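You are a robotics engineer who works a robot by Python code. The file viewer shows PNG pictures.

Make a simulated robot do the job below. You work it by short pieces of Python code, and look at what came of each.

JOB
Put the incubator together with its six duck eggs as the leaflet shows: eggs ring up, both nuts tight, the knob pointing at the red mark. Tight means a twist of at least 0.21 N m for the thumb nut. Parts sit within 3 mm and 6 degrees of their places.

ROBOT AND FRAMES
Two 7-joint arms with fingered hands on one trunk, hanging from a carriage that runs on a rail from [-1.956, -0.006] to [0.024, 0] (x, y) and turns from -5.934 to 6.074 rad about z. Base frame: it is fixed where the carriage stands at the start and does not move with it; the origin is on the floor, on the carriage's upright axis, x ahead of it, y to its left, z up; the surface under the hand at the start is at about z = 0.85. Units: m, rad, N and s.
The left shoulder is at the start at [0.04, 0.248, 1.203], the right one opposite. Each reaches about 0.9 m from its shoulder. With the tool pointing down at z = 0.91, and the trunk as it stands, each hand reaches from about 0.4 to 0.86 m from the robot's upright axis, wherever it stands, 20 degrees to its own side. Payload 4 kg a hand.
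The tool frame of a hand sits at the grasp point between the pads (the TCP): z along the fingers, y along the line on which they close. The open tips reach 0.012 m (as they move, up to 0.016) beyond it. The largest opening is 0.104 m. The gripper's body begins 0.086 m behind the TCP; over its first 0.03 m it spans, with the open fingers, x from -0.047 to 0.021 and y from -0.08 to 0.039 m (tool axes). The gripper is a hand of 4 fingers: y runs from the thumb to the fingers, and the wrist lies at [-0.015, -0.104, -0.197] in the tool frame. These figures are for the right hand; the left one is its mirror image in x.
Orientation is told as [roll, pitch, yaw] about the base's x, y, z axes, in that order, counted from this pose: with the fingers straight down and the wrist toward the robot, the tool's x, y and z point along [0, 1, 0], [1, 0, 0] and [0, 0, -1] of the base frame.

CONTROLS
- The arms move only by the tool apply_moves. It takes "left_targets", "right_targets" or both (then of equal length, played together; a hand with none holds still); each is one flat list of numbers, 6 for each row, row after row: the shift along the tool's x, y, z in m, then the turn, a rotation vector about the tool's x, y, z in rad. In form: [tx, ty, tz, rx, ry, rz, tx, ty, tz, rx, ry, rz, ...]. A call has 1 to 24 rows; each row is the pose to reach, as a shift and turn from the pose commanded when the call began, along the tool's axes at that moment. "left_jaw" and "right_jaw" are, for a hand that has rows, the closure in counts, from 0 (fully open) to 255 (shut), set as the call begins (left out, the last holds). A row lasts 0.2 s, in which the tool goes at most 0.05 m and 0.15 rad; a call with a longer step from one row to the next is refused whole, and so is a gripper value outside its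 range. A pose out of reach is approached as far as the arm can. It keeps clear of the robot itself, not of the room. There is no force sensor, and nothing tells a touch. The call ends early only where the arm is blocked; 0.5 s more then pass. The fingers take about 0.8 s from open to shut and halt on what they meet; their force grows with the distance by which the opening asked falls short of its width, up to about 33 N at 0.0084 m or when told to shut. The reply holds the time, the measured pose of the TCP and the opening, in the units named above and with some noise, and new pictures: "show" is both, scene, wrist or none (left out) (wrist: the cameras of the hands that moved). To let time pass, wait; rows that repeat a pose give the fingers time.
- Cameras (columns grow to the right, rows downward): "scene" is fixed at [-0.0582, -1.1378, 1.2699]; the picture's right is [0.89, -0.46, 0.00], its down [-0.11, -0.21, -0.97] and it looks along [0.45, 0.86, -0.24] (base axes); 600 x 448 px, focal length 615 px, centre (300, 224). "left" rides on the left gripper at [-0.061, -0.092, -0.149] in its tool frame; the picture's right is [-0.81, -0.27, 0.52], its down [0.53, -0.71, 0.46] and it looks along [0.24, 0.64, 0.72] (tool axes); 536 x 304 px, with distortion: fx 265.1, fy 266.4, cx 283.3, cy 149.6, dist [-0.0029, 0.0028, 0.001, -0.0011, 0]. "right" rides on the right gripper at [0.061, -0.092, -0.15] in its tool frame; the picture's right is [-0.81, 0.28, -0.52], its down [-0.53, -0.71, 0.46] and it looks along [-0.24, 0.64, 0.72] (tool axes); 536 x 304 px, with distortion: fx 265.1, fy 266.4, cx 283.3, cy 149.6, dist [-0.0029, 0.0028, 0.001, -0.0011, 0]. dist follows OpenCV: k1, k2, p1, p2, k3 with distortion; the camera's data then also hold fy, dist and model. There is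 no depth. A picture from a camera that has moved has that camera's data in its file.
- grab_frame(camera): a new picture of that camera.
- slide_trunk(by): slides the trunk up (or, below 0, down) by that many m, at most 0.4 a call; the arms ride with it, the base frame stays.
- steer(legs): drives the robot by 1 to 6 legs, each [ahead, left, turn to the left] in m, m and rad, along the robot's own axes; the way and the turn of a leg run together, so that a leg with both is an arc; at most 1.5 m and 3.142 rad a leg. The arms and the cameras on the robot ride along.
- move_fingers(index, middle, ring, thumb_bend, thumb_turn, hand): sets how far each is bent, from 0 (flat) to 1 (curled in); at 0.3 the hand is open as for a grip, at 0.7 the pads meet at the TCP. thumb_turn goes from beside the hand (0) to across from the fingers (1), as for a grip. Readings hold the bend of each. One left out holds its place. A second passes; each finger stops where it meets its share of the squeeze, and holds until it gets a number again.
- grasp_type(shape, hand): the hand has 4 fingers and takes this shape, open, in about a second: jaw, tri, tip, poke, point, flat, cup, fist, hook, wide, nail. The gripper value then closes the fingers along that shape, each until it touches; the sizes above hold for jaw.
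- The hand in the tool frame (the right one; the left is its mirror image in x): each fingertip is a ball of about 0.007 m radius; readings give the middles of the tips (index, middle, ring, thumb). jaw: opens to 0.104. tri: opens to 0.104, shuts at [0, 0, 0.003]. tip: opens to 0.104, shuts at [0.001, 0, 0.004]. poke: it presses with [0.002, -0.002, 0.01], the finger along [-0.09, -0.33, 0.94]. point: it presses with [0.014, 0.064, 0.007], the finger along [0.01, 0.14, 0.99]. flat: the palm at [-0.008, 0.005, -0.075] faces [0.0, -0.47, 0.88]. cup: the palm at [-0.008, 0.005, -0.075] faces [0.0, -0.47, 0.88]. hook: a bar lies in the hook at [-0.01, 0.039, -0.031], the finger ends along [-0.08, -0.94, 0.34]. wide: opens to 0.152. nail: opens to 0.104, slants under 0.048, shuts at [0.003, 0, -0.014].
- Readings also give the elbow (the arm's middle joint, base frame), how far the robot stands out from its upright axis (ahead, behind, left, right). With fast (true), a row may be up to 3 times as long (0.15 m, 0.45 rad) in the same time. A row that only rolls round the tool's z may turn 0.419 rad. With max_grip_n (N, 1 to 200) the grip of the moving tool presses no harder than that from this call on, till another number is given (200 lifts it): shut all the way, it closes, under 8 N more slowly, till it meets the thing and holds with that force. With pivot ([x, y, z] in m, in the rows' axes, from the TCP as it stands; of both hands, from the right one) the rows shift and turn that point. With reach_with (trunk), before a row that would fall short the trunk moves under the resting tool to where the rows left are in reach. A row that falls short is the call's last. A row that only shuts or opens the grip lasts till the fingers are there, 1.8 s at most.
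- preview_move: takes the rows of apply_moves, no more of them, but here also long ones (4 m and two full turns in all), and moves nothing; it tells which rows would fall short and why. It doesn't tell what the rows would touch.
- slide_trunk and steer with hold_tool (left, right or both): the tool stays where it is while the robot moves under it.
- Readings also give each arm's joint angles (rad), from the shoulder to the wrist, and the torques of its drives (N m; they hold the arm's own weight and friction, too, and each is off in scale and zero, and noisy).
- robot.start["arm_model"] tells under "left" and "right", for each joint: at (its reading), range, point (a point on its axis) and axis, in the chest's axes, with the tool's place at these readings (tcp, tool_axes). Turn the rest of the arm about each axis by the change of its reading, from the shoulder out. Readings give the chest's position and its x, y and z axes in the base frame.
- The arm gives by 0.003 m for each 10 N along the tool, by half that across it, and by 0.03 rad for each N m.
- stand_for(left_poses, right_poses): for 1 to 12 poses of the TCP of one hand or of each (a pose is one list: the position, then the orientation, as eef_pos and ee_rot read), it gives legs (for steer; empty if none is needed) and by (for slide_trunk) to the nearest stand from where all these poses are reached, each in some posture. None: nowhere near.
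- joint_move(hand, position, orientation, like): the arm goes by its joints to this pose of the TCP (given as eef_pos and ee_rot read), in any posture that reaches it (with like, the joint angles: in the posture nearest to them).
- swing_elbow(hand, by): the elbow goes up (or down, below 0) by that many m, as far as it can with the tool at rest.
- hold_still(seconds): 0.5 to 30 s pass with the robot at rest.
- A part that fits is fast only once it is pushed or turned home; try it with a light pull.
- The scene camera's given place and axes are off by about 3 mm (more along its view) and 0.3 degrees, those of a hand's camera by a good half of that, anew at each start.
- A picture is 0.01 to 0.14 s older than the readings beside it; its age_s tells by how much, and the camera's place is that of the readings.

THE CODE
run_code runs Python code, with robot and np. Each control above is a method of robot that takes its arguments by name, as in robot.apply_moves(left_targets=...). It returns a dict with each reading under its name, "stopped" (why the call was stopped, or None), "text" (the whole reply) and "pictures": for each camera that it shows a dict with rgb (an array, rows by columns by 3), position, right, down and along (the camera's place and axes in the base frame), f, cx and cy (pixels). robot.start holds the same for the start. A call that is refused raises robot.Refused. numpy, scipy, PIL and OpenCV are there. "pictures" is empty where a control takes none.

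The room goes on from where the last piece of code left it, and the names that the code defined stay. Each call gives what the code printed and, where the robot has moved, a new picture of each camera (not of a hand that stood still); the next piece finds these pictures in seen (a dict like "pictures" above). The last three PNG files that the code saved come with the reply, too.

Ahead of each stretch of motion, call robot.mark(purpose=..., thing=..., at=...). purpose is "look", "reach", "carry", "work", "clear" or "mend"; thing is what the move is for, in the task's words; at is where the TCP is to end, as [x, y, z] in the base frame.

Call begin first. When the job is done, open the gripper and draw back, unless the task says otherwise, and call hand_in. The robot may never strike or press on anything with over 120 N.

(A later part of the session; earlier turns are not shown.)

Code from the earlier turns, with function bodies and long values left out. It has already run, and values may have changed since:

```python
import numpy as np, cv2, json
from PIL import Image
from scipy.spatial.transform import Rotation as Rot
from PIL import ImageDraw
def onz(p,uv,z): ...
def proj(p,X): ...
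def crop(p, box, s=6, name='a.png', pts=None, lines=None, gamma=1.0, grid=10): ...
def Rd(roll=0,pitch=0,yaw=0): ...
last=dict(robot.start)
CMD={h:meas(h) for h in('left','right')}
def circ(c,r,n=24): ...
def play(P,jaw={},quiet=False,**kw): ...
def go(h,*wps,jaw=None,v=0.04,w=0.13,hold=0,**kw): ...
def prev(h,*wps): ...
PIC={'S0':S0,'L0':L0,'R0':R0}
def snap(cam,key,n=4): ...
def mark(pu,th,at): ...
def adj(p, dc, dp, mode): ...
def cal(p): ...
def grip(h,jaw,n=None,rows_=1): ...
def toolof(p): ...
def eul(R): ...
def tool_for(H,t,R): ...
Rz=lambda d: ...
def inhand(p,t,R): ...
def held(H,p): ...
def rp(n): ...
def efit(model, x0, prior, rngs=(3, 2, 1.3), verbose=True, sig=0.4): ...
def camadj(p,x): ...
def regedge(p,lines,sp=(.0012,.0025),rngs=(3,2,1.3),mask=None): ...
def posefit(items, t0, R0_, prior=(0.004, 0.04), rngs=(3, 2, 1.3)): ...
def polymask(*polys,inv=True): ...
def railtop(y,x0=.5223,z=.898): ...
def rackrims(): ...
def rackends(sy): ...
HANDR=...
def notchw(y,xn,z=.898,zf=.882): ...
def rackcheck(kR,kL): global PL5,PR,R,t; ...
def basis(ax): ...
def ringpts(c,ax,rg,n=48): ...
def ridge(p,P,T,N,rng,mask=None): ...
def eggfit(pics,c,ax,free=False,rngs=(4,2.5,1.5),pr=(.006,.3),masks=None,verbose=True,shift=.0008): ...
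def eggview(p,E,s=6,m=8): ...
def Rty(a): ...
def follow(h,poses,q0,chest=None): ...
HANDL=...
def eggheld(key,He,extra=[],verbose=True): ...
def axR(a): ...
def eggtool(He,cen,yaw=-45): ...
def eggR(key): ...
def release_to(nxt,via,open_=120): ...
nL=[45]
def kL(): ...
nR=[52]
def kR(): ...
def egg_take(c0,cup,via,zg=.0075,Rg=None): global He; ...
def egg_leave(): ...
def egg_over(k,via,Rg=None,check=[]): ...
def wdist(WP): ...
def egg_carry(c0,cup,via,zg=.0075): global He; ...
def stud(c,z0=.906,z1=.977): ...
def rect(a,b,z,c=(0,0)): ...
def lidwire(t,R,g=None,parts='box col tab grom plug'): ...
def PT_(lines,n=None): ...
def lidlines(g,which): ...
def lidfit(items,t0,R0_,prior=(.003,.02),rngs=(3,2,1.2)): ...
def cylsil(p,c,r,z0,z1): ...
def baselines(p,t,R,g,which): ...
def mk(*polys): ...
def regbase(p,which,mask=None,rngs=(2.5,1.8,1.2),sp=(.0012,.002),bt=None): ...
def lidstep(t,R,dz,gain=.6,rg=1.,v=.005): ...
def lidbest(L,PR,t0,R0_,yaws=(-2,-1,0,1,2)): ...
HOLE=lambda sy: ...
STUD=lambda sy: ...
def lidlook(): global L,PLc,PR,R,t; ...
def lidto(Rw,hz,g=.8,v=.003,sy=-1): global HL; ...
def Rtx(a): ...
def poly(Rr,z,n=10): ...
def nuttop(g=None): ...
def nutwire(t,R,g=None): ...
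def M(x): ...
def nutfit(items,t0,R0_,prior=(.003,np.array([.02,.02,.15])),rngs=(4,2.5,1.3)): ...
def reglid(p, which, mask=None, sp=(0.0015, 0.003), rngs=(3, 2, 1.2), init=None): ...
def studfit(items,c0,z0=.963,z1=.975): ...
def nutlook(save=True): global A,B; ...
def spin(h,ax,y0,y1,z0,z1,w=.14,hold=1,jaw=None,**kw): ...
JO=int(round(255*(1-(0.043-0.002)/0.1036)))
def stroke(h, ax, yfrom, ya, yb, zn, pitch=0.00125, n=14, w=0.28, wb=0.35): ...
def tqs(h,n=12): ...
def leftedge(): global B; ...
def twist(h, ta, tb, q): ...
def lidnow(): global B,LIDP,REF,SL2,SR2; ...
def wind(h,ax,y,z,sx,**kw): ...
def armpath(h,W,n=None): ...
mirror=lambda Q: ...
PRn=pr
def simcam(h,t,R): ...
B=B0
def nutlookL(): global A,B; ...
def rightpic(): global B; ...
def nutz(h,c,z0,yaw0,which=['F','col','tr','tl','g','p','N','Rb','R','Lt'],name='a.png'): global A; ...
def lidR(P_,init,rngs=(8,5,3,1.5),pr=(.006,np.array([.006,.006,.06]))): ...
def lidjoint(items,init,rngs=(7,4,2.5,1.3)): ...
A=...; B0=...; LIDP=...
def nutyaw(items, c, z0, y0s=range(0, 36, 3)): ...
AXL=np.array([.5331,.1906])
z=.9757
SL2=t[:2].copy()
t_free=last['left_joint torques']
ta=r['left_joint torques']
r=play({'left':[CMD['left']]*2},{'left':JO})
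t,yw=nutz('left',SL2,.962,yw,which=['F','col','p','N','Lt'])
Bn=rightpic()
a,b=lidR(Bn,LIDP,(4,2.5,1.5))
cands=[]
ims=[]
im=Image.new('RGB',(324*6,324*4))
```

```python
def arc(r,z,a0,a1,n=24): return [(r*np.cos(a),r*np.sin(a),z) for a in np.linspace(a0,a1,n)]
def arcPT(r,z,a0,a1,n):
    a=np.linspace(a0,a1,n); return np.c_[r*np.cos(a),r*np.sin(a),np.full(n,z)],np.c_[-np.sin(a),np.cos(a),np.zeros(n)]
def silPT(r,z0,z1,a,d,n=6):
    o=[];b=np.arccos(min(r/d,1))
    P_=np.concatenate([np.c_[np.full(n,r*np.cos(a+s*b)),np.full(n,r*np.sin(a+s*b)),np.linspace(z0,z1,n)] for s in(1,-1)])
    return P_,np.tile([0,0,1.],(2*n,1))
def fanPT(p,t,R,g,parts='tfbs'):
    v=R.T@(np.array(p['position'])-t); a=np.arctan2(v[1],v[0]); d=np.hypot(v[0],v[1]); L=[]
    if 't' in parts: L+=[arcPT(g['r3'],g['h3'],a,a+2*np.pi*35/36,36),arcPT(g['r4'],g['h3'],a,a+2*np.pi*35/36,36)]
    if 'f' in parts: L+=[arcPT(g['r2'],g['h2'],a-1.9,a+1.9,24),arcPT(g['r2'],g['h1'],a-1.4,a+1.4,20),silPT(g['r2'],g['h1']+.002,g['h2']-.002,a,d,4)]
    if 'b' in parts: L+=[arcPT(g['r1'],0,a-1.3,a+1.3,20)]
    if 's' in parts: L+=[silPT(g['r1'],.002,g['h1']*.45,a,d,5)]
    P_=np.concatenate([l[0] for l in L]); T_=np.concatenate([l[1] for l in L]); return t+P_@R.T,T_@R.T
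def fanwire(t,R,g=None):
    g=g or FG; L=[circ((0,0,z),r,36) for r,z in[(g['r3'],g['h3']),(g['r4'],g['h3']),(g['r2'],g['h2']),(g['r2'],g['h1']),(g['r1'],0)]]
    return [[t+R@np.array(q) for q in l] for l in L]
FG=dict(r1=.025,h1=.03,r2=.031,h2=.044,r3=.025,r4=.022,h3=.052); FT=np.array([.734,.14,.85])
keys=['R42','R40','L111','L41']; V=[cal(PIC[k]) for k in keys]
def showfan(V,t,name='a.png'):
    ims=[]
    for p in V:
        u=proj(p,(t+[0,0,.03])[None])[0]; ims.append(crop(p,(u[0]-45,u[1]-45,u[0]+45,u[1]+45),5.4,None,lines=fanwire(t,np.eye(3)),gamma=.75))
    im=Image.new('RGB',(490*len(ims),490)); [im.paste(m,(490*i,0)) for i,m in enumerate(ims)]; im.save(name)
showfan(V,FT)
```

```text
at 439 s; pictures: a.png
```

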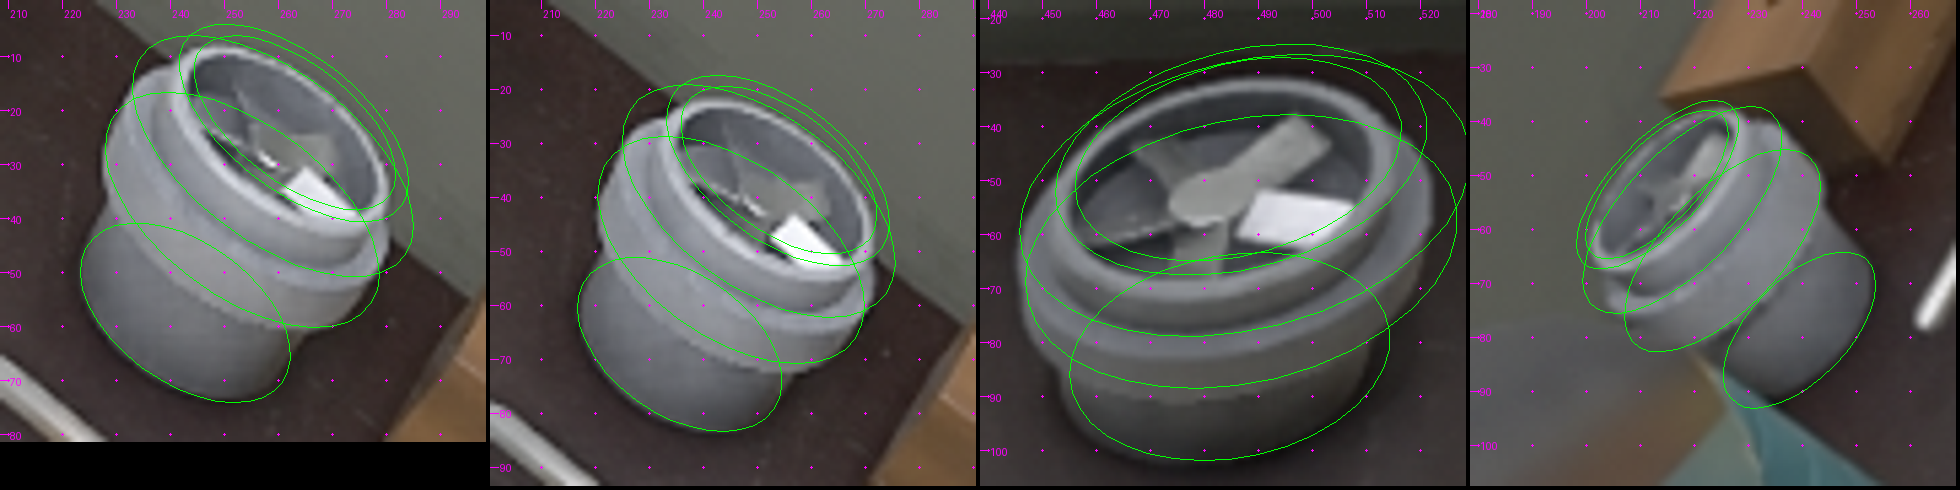

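```python
FG=dict(r1=.0245,h1=.03,r2=.029,h2=.041,r3=.024,r4=.021,h3=.05); FT=np.array([.7325,.1405,.85])
names=list(FG)
def M(x):
    g=dict(zip(names,x[2:9])); t=np.r_[x[:2],.85]; o=[]
    for i,p in enumerate(V):
        q=adj(p,np.zeros(6),np.r_[0,0,0,x[9+2*i:11+2*i],0],'given'); o.append((q,*fanPT(V[i],t,np.eye(3),g)))
    return o
x0=np.r_[FT[:2],list(FG.values()),np.zeros(8)]
x=efit(M,x0,[.003]*2+[.0015,.003,.0015,.003,.0015,.0015,.003]+[.003]*8,(3,2,1.5,1.1))
FG=dict(zip(names,x[2:9])); FT=np.r_[x[:2],.85]; print(FT,{k:round(v*1000,1) for k,v in FG.items()},x[9:])
showfan([m[0] for m in M(x)],FT)
```

```text
n [(150, 154, 0.2), (149, 154, 0.16), (122, 154, 0.21), (140, 154, 0.16)]
sd [0.0007 0.0005 0.0002 0.0003 0.0001 0.0003 0.0001 0.0001 0.0002 0.0013 0.0016 0.0013 0.0016 0.0018 0.0015 0.0011 0.0014]
[0.7326 0.1404 0.85  ] {'r1': np.float64(24.0), 'h1': np.float64(26.6), 'r2': np.float64(29.1), 'h2': np.float64(41.9), 'r3': np.float64(22.1), 'r4': np.float64(22.0), 'h3': np.float64(49.5)} [-0.0006  0.0007  0.0016 -0.0014  0.0011  0.0042 -0.0048  0.0017]
at 439 s; pictures: a.png
```

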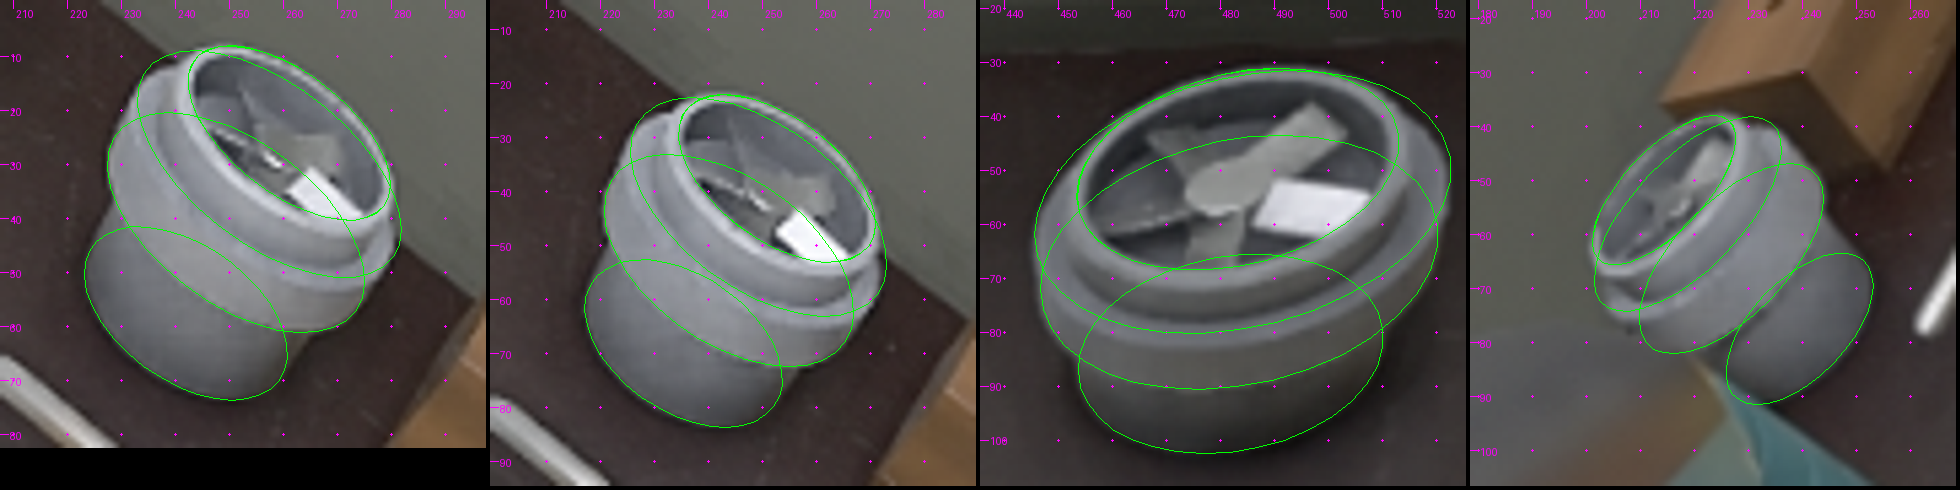

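```python
FG=dict(r1=.024,h1=.0265,r2=.029,h2=.0385,r3=.0238,r4=.021,h3=.0475)
x0=np.r_[FT[:2],list(FG.values()),x[9:]]
x=efit(M,x0,[.002]*2+[.001,.002,.001,.002,.001,.001,.002]+[.002]*8,(1.5,1.2,1.0))
FG=dict(zip(names,x[2:9])); FT=np.r_[x[:2],.85]; print(FT,{k:round(v*1000,1) for k,v in FG.items()},x[9:])
showfan([m[0] for m in M(x)],FT)
# leaflet's step 8 and 9, and the finished picture
crop(PRn,(225,20,350,130),10,'b.png',grid=0)
```

```text
n [(150, 154, 0.16), (153, 154, 0.14), (147, 154, 0.18), (144, 154, 0.18)]
sd [0.0005 0.0003 0.0002 0.0003 0.0001 0.0003 0.0001 0.0001 0.0002 0.0009 0.0011 0.0009 0.0011 0.0013 0.0011 0.0009 0.0009]
[0.7325 0.1404 0.85  ] {'r1': np.float64(24.0), 'h1': np.float64(26.6), 'r2': np.float64(29.2), 'h2': np.float64(38.5), 'r3': np.float64(24.1), 'r4': np.float64(20.8), 'h3': np.float64(48.0)} [-0.0012  0.0005  0.0013 -0.0014  0.0016  0.0045 -0.0051  0.0021]
at 439 s; pictures: a.png, b.png
```

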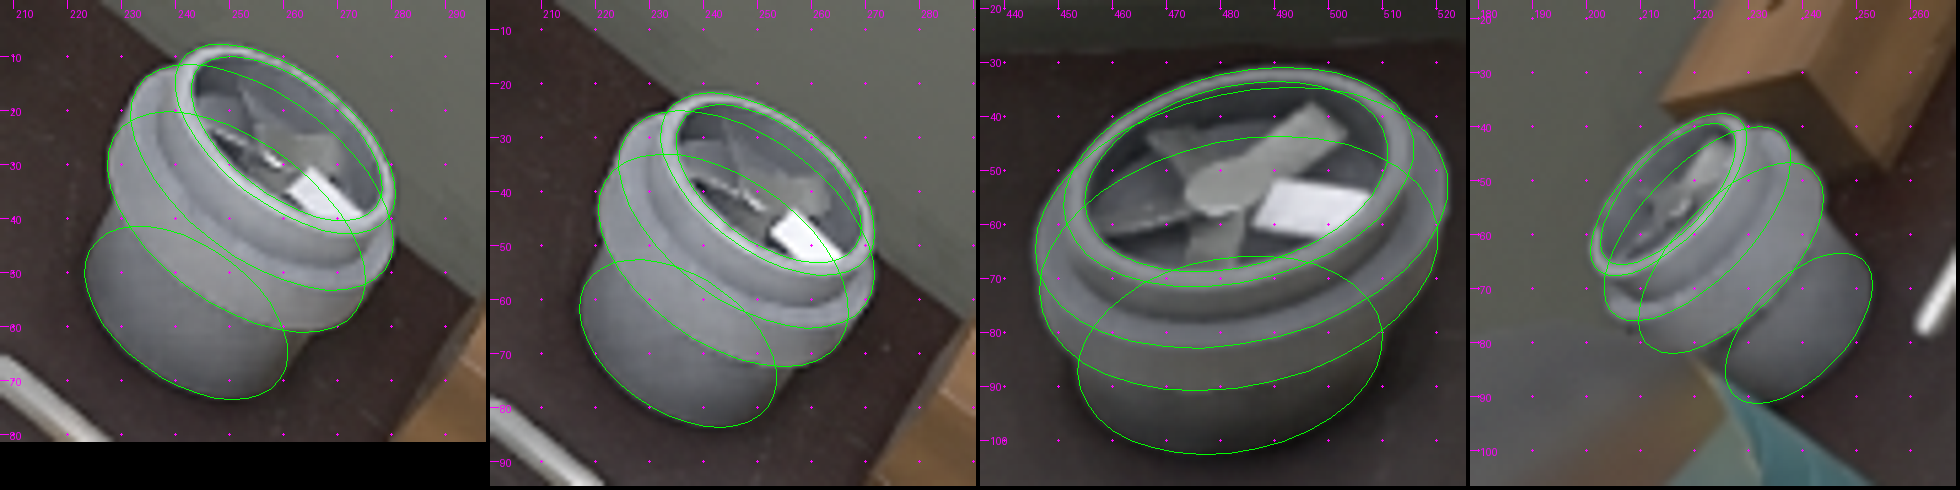

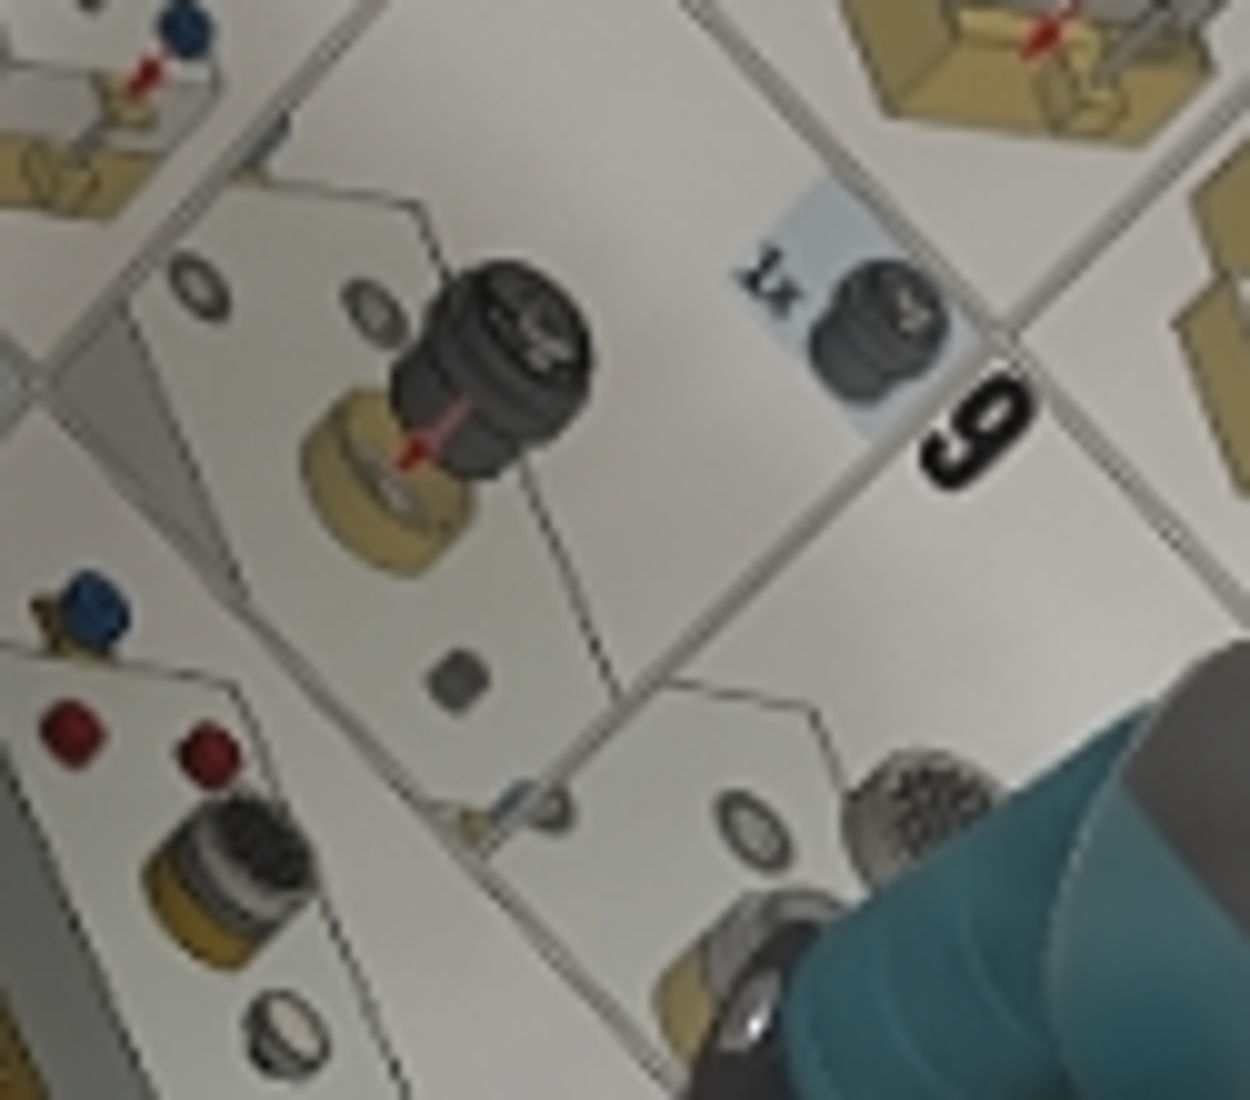

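```python
print('wall/table far edge', [onz(cal(PIC['L111']),np.array(u,float),.85).round(3) for u in [(440,27.5),(520,25.5)]])
RF=Rd(0,0,-40)
W=[((*AXL,1.003),Rd(0,0,-37)),((0.66,0.165,1.003),Rd(0,0,-39)),((0.725,0.144,0.96),RF),((FT[0],FT[1],0.925),RF)]
r=prev('left',*(W+[((FT[0],FT[1],0.886),RF)]))
if 'every row is in reach' in r['text']:
    mark('reach','fan unit',(FT[0],FT[1],0.886))
    go('left',*W,jaw=70,v=.035,hold=2)
    pl=snap('left',kL()); p=cal(pl); print(last['left_fingertips'])
    crop(p,(0,0,536,304),3,'a.png',lines=fanwire(FT,np.eye(3))+lidwire(*LIDP),grid=50)
```

```text
wall/table far edge [array([0.812, 0.211, 0.85 ]), array([0.811, 0.131, 0.85 ])]
every row is in reach
left fingertips at the last pose, as now bent (base frame): [[0.748, 0.117, 0.883], [0.76, 0.13, 0.883], [0.743, 0.164, 0.943], [0.71, 0.159, 0.884]]
left t=442.0 pos [0.7304 0.1413 0.928 ] rpy [ -0.1   0.1 -40.2] err mm [-2.1  0.9  3. ] deg [-0.   0.1 -0.2] w 0.0745 q [1.47, 0.46, -1.63, 0.97, 1.71, -0.8, -0.26]
[[-0.0092, 0.0444, 0.0048], [0.0083, 0.0434, 0.0041], [0.0247, -0.007, -0.0561], [0.0, -0.0459, 0.0032]]
at 442 s; pictures: scene, left, a.png
```

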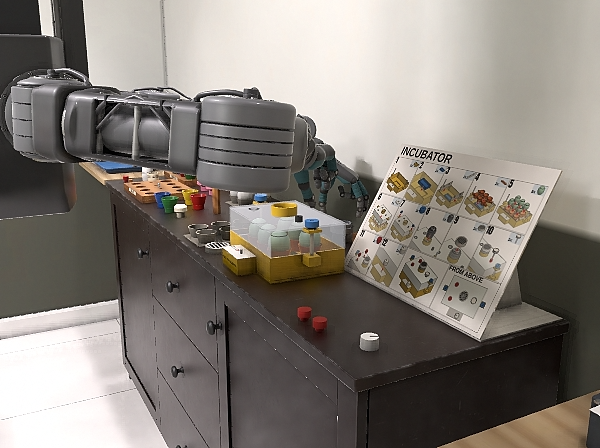

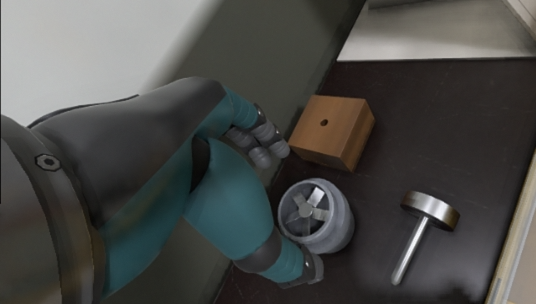

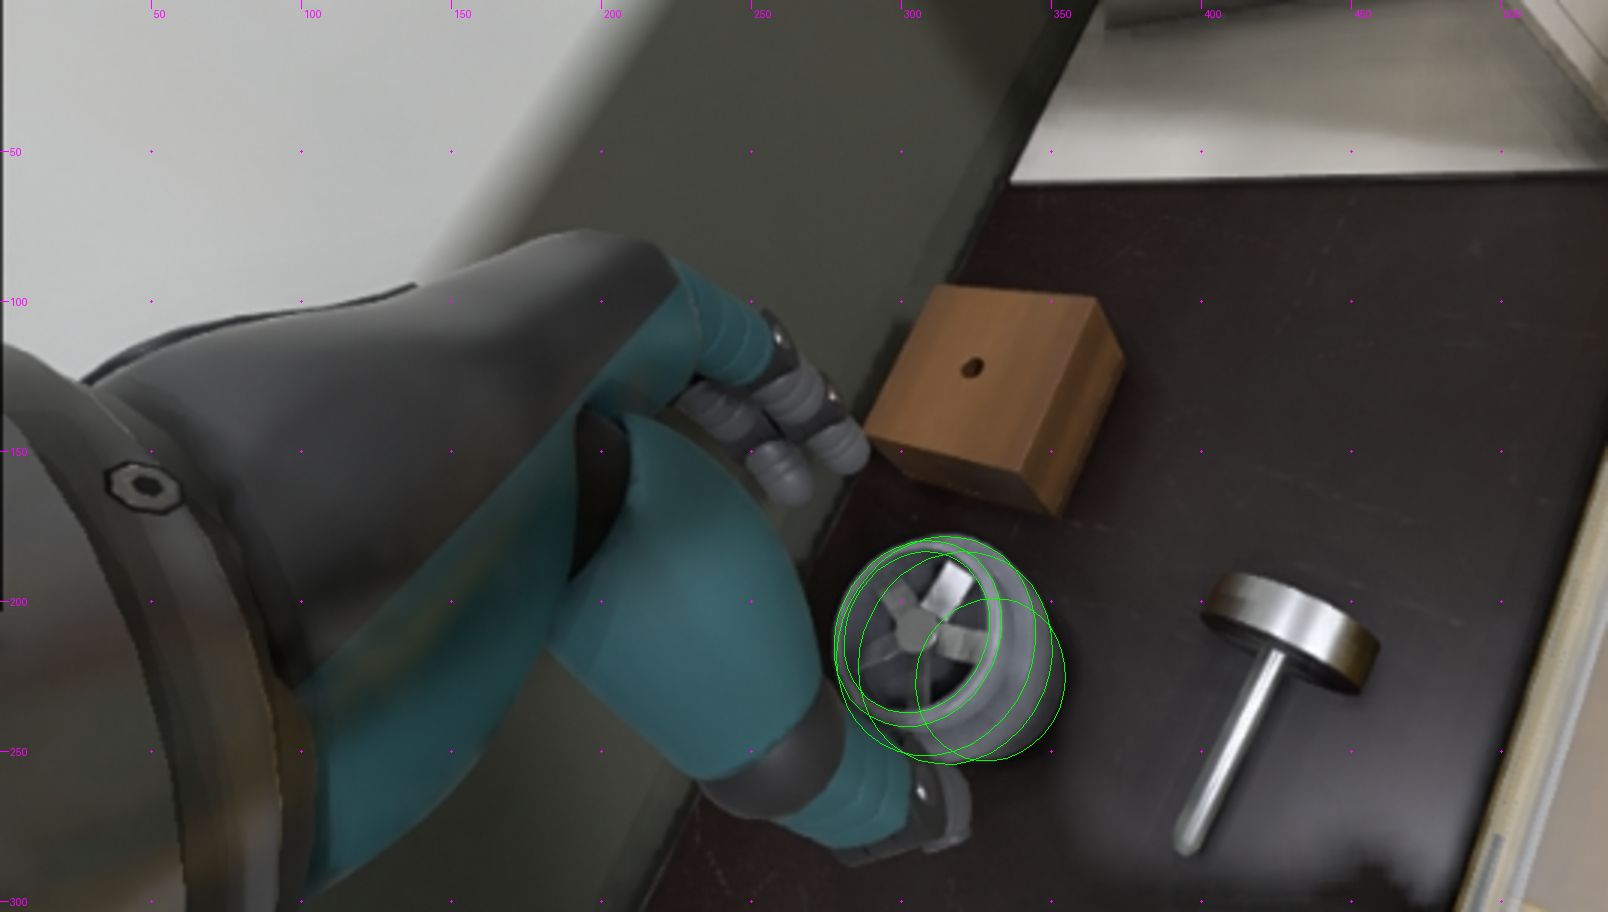

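```python
PLt=pl
def fanfit(items,t0,R0_,prior=(.003,.02),rngs=(3,2,1.2)):
    S=[]
    for p,parts,m in items:
        P_,T_=fanPT(p,t0,R0_,FG,parts); k=np.ones(len(P_),bool) if m is None else m(proj(p,P_)); S.append((p,(P_[k]-t0)@R0_,T_[k]@R0_))
    def M(x):
        R=Rot.from_rotvec(np.r_[x[3:5],0]).as_matrix()@R0_; return [(p,t0+x[:3]+P_@R.T,T_@R.T) for p,P_,T_ in S]
    x=efit(M,np.zeros(5),np.r_[np.ones(3)*prior[0],np.ones(2)*prior[1]],rngs); return t0+x[:3],Rot.from_rotvec(np.r_[x[3:5],0]).as_matrix()@R0_
t,R=fanfit([(p,'tfb',polymask([(270,240),(310,240),(325,255),(325,290),(270,290)]))],FT,np.eye(3),prior=(np.array([.003,.003,.001]),.002))
tt,RT=toolof(p); print(t,tt,CMD['left'][0],(t-tt)*1000)
nz=RT@np.array([.001,.0012,0]); d=t[:2]-nz[:2]-tt[:2]; print(d*1000)
tg=np.r_[CMD['left'][0][:2]+d*.6,.8865]; print(tg)
go('left',((tg[0],tg[1],.91),RF),(tg,RF),v=.014,hold=2)
pl=snap('left',kL()); p=cal(pl)
t,R=fanfit([(p,'tf',polymask(HANDL,[(250,215),(320,232),(320,290),(250,290)]))],FT,np.eye(3),prior=(np.array([.003,.003,.001]),.002),rngs=(4,2.5,1.3))
tt,RT=toolof(p); print(t,tt,inhand(p,t,R)[0]*1000)
crop(p,(200,100,400,290),5,'a.png',lines=fanwire(t,R))
```

```text
n [(118, 124, 0.21)]
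sd [0.0003 0.0001 0.0005 0.0019 0.0019]
[0.7329 0.1401 0.8504] [0.7302 0.1423 0.9261] [0.7325 0.1404 0.925 ] [  2.7521  -2.2322 -75.7182]
[ 1.1901 -2.2212]
[0.7332 0.139  0.8865]
left t=443.4 pos [0.7336 0.1402 0.888 ] rpy [ -0.1   0.1 -40.2] err mm [0.4 1.2 1.5] deg [-0.   0.1 -0.2] w 0.0745 q [1.4, 0.42, -1.61, 0.89, 1.71, -0.76, -0.32]
n [(54, 55, 0.2)]
sd [0.0005 0.0003 0.0009 0.002  0.002 ]
[0.7331 0.1395 0.8504] [0.7325 0.1418 0.8879] [-1.2946  1.8826 37.4822]
at 443 s; pictures: scene, left, a.png
```

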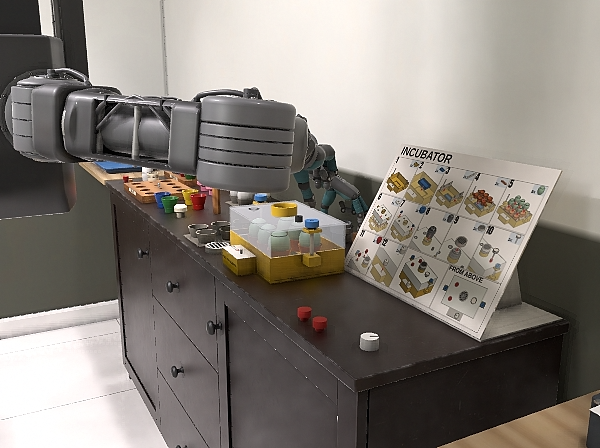

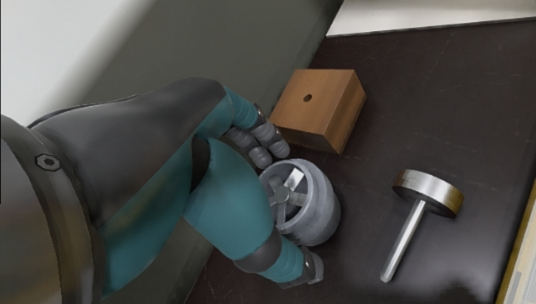

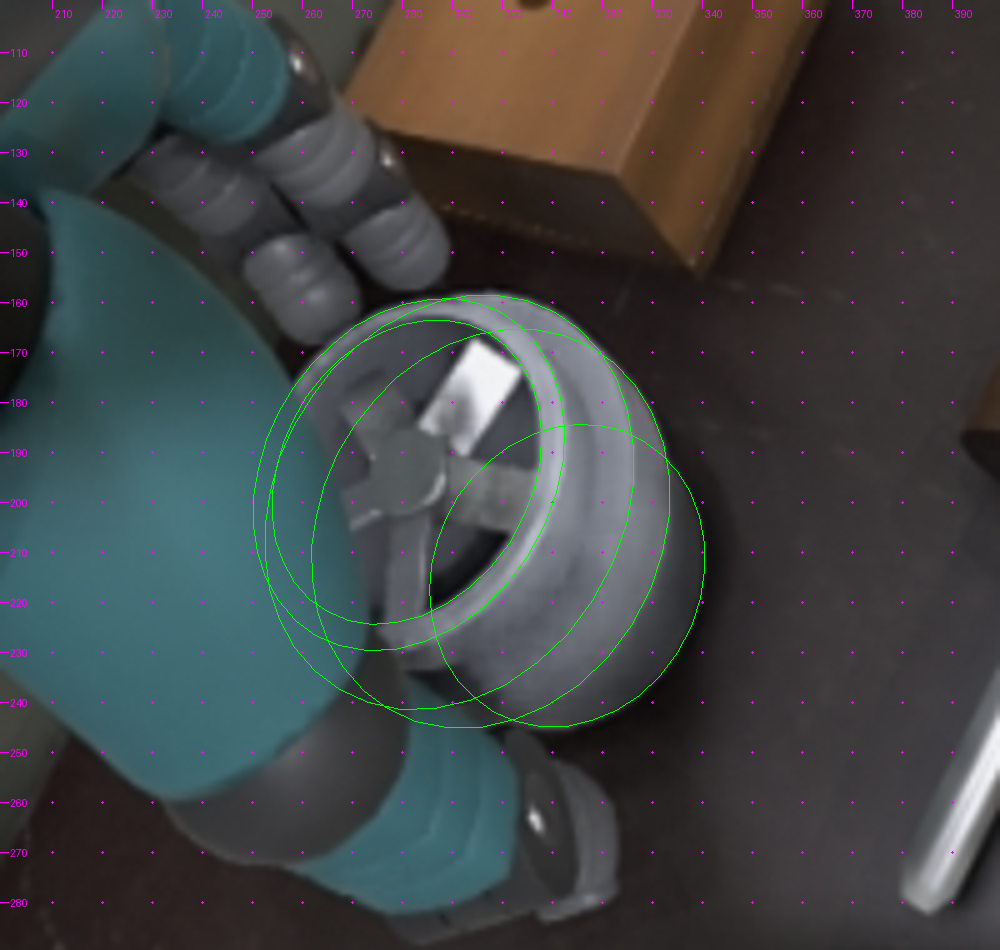

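```python
tg=CMD['left'][0]+RF[:,0]*-.0018+[0,0,-.001]
r=go('left',(tg,RF),v=.003,jaw=95,hold=1,quiet=True)
grip('left',255,18)
pl=snap('left',kL()); p=cal(pl)
mFL=polymask(HANDL,[(245,150),(268,175),(275,215),(322,228),(322,290),(245,290)])
t,R=fanfit([(p,'tfb',mFL)],t,np.eye(3),prior=(np.array([.003,.003,.001]),.01),rngs=(4,2.5,1.3))
HF=inhand(p,t,R); print(t,eul(R),HF[0]*1000)
crop(p,(200,100,400,290),5,'a.png',lines=fanwire(t,R)); PLt2=pl
```

```text
left t=445.6 pos [0.7312 0.1372 0.8864] rpy [ -0.1   0.1 -40.2] err mm [-0.9 -0.4  0.9] deg [-0.   0.1 -0.2] w 0.049 q [1.4, 0.42, -1.62, 0.91, 1.7, -0.75, -0.3]
tips [[-0.0085, 0.0334, 0.0042], [0.0085, 0.0329, 0.0032], [0.0257, -0.0075, -0.0611], [-0.0003, -0.0328, 0.0029]] [0.5, 0.5, 0.98, 0.53, 1.0]
n [(60, 60, 0.12)]
sd [0.0005 0.0003 0.0009 0.0066 0.0056]
[0.7333 0.1386 0.8505] [0.1 0.  0. ] [ 1.539   3.3964 34.8147]
at 446 s; pictures: scene, left, a.png
```

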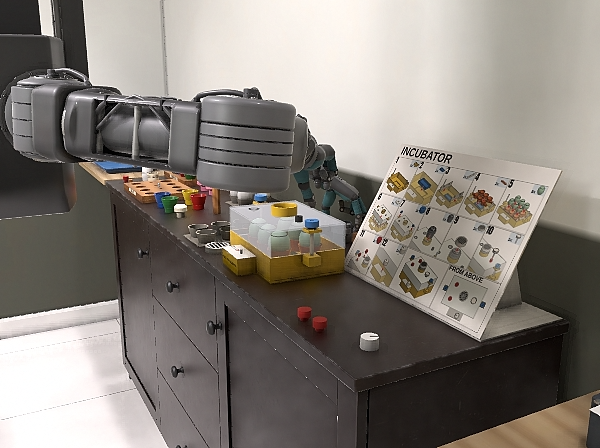

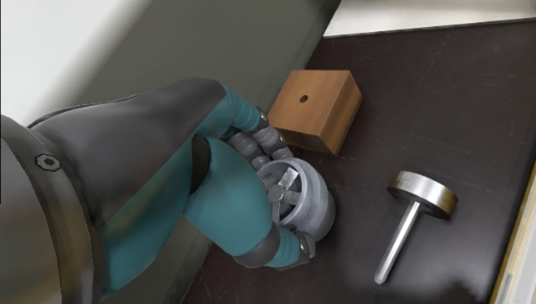

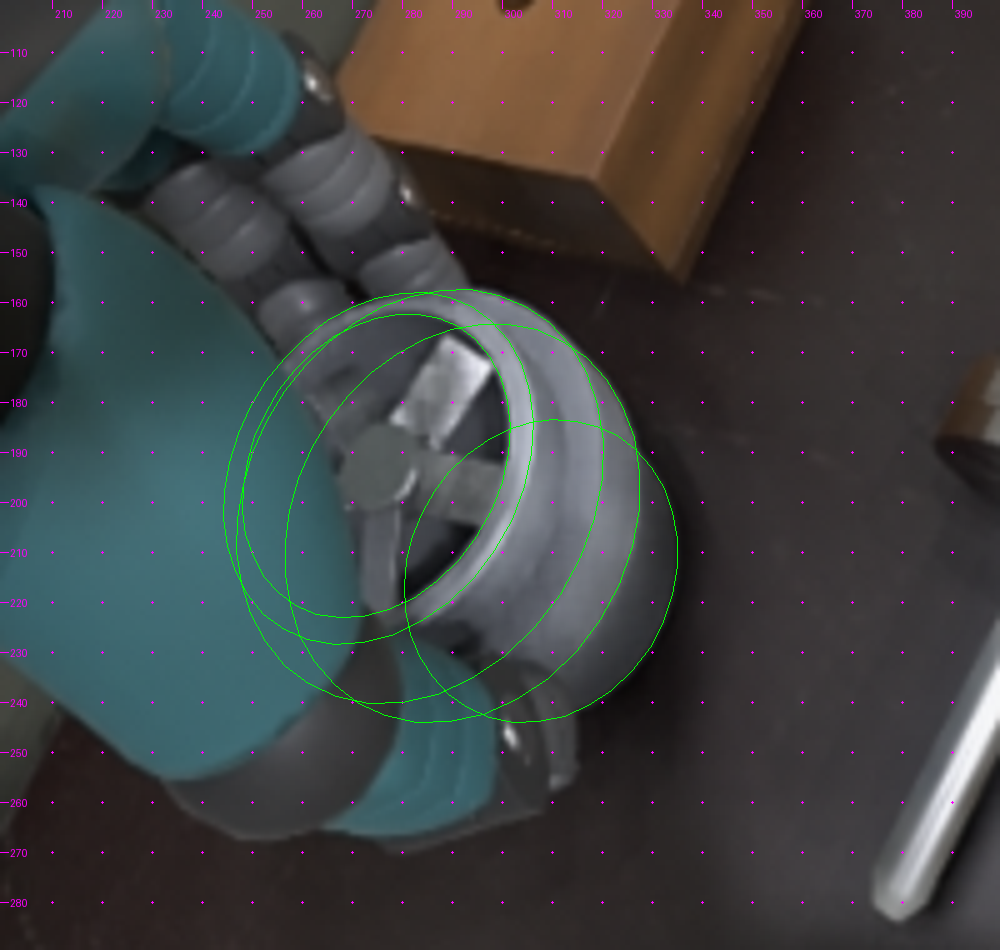

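```python
COL=LIDP[0][:2].copy(); RP=Rd(0,0,-40)
tp,_=tool_for(HF,(*COL,0.988),RP@HF[1]); tp=tp+[.001,-.0008,.0005]; print(tp)
W=[((0.73,0.138,0.92),RF),((0.69,0.122,1.015),RF),((0.60,0.082,1.035),RP),((tp[0]+.012,tp[1]+.005,1.032),RP),(tp,RP)]
mark('carry','fan unit',(tp[0],tp[1],0.99))
go('left',*W,v=.03,hold=3)
def fanlook():
    global A,B
    pl=snap('left',kL()); pr=snap('right',kR())
    A=reglid(pl,['F','p','g','N','Lt','R','Rb'],polymask(HANDL,[(225,85),(275,115),(302,150),(350,190),(350,265),(240,275)]),rngs=(5,3,2,1.2),sp=(.0015,.003))
    t0,R0=held(HF,A); print('held',t0,eul(R0))
    B=dict(B0); B['rgb']=pr['rgb']; B=reglid(B,['F','g','Lt','R','col'],polymask(HANDR,[(190,215),(240,215),(240,262),(190,262)],[(60,0),(230,0),(230,100),(178,128),(160,122),(120,112),(105,105),(60,70)]),init=B,sp=(.001,.002))
    t,R=fanfit([(A,'tfb',mFL),(B,'tfbs',None)],t0,R0,prior=(.003,.03))
    print('fan',t,eul(R),'off mm',((t[:2]-COL)*1000).round(2))
    crop(A,(150,0,536,304),4,'a.png',lines=fanwire(t,R)+lidwire(*LIDP),grid=50)
    crop(B,(60,20,230,180),7,'b.png',lines=fanwire(t,R)+lidwire(*LIDP,parts='col'))
    return t,R
t,R=fanlook()
```

```text
[0.5244 0.0519 1.0233]
left t=448.7 pos [0.5247 0.0546 1.0234] rpy [ -0.1   0.1 -40.2] err mm [0.3 2.7 0.1] deg [-0.   0.1 -0.2] w 0.0478 q [1.75, 0.75, -1.73, 1.95, 1.32, -0.93, 0.62]
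n [(127, 207, 0.16)]
sd [0.0006 0.0006 0.0003 0.0021 0.0022 0.0013]
reg [ 0.8  0.6  1.3  1.2 -0.6 -4. ]
held [0.5262 0.053  0.987 ] [-0.  -0.   0.1]
n [(125, 126, 0.14)]
sd [0.0005 0.0004 0.0005 0.0015 0.0015 0.0012]
reg [-0.3  0.2 -0.3  0.   0.6  0.6]
n [(58, 62, 0.18), (145, 154, 0.35)]
sd [0.0002 0.0002 0.0001 0.0053 0.0042]
fan [0.5251 0.0532 0.9883] [-0.3  0.   0.1] off mm [-1.98  1.55]
at 449 s; pictures: scene, left, a.png, b.png
```

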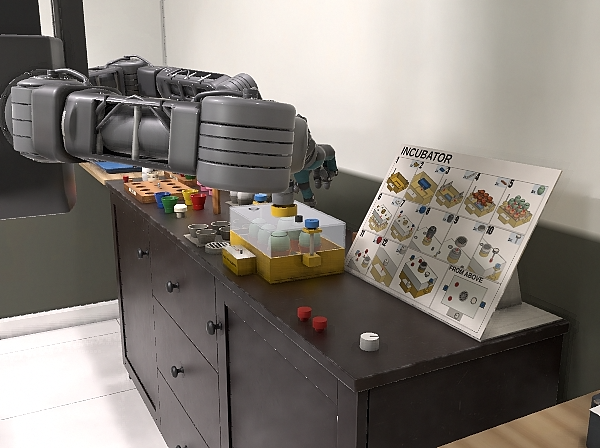

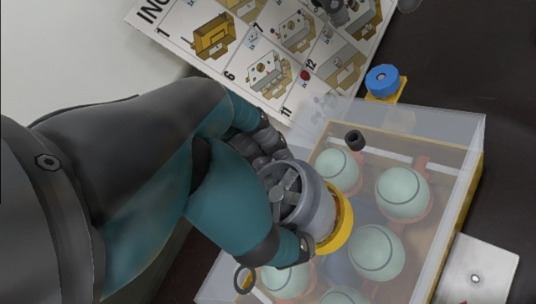

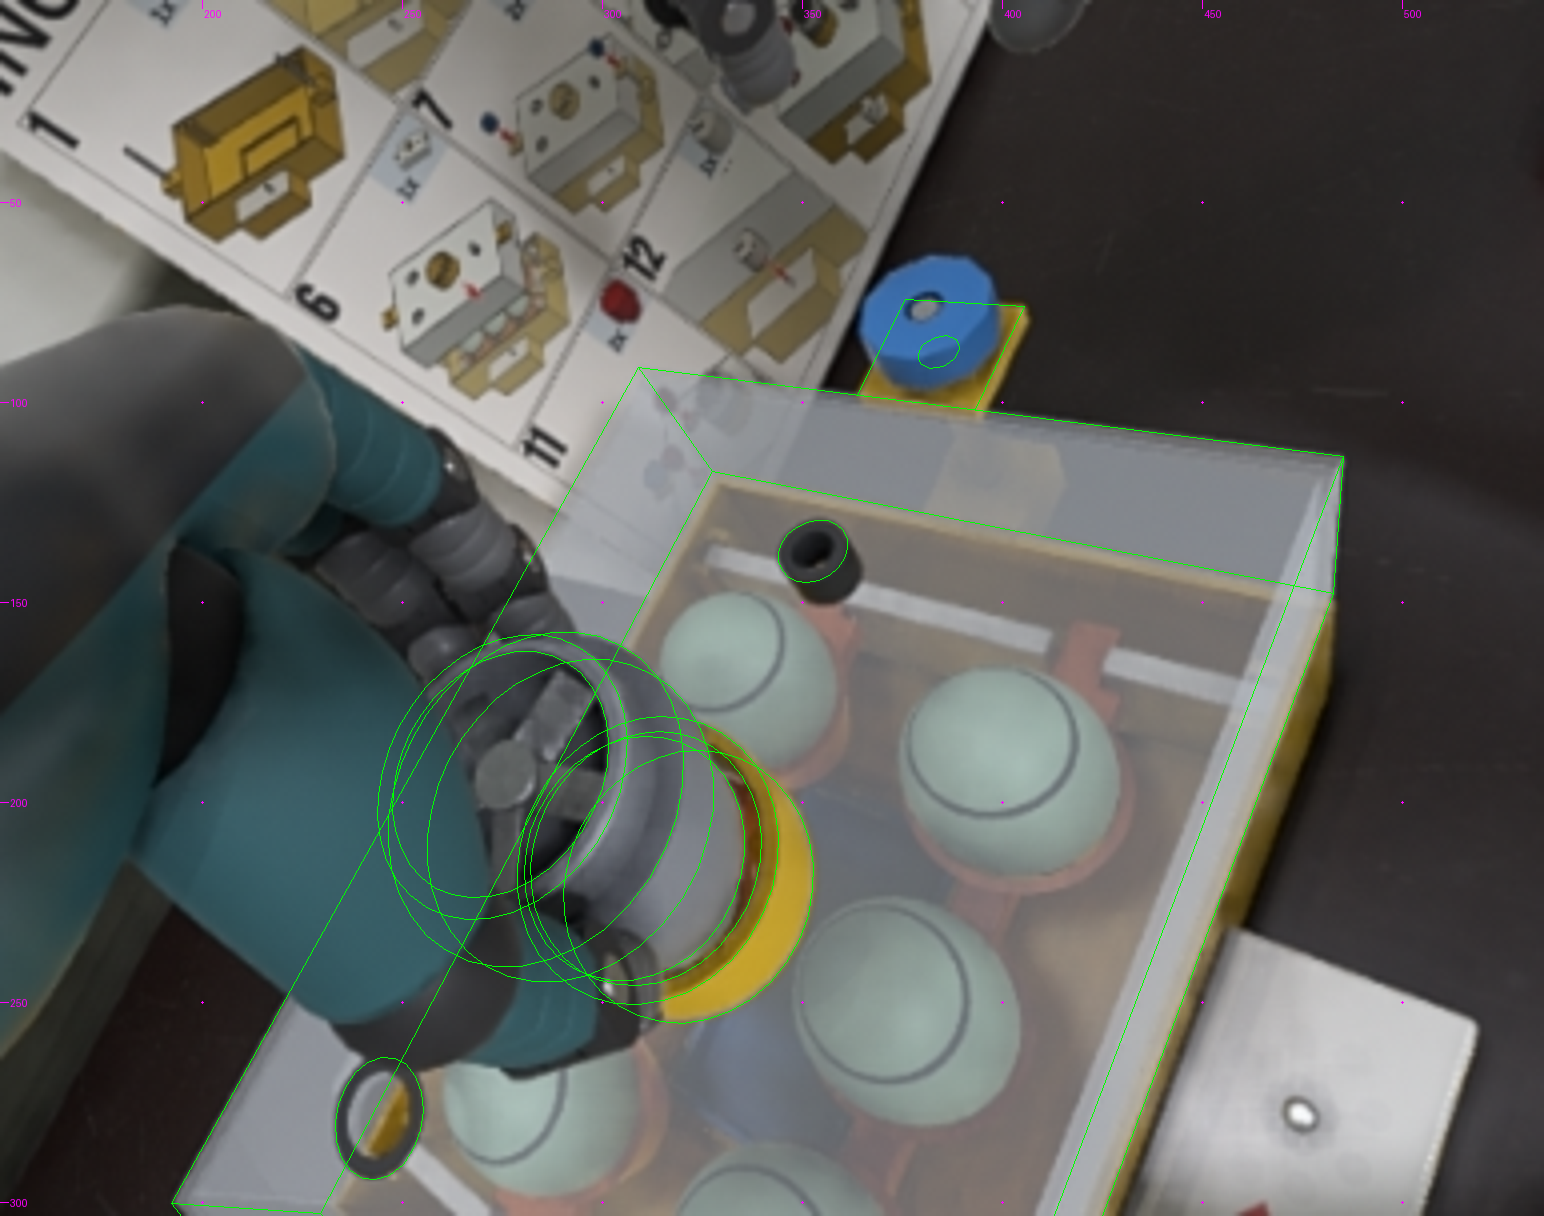

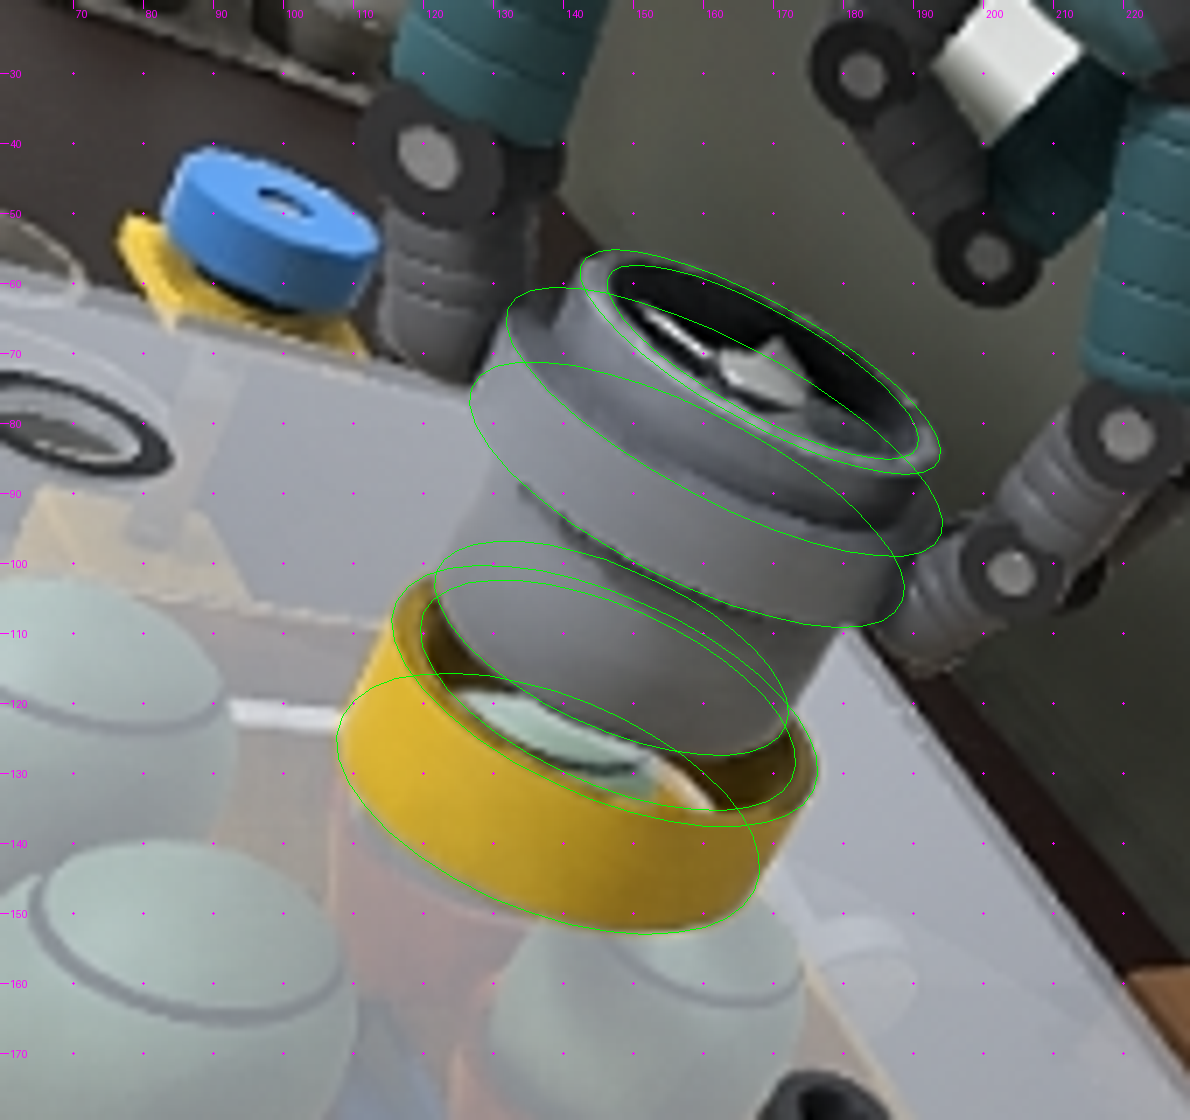

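```python
HF=inhand(A,t,R)
go('left',(CMD['left'][0]+[.0016,-.0006,-.0045],None),v=.003,hold=3); print(last['left_joint torques'])
t,R=fanlook()
```

```text
left t=450.0 pos [0.5259 0.0512 1.0193] rpy [ -0.1   0.1 -40.2] err mm [-0.1 -0.1  0.5] deg [-0.   0.1 -0.2] w 0.0478 q [1.74, 0.74, -1.74, 1.94, 1.31, -0.92, 0.62]
[17.87, 0.04, 9.49, 1.11, -0.11, 0.7, -0.19]
n [(130, 208, 0.19)]
sd [0.0006 0.0006 0.0003 0.0021 0.0022 0.0013]
reg [ 0.6 -0.4  0.3  2.1 -1.1 -3. ]
held [0.5268 0.0513 0.9847] [-0.3  0.1  0.1]
n [(124, 126, 0.14)]
sd [0.0005 0.0004 0.0005 0.0015 0.0015 0.0012]
reg [-0.3  0.2 -0.3 -0.2  0.4  0.5]
n [(54, 60, 0.2), (142, 154, 0.3)]
sd [0.0002 0.0002 0.0001 0.0055 0.0044]
fan [0.5269 0.0514 0.9847] [-0.3  0.   0.1] off mm [-0.15 -0.3 ]
at 450 s; pictures: scene, left, a.png, b.png
```

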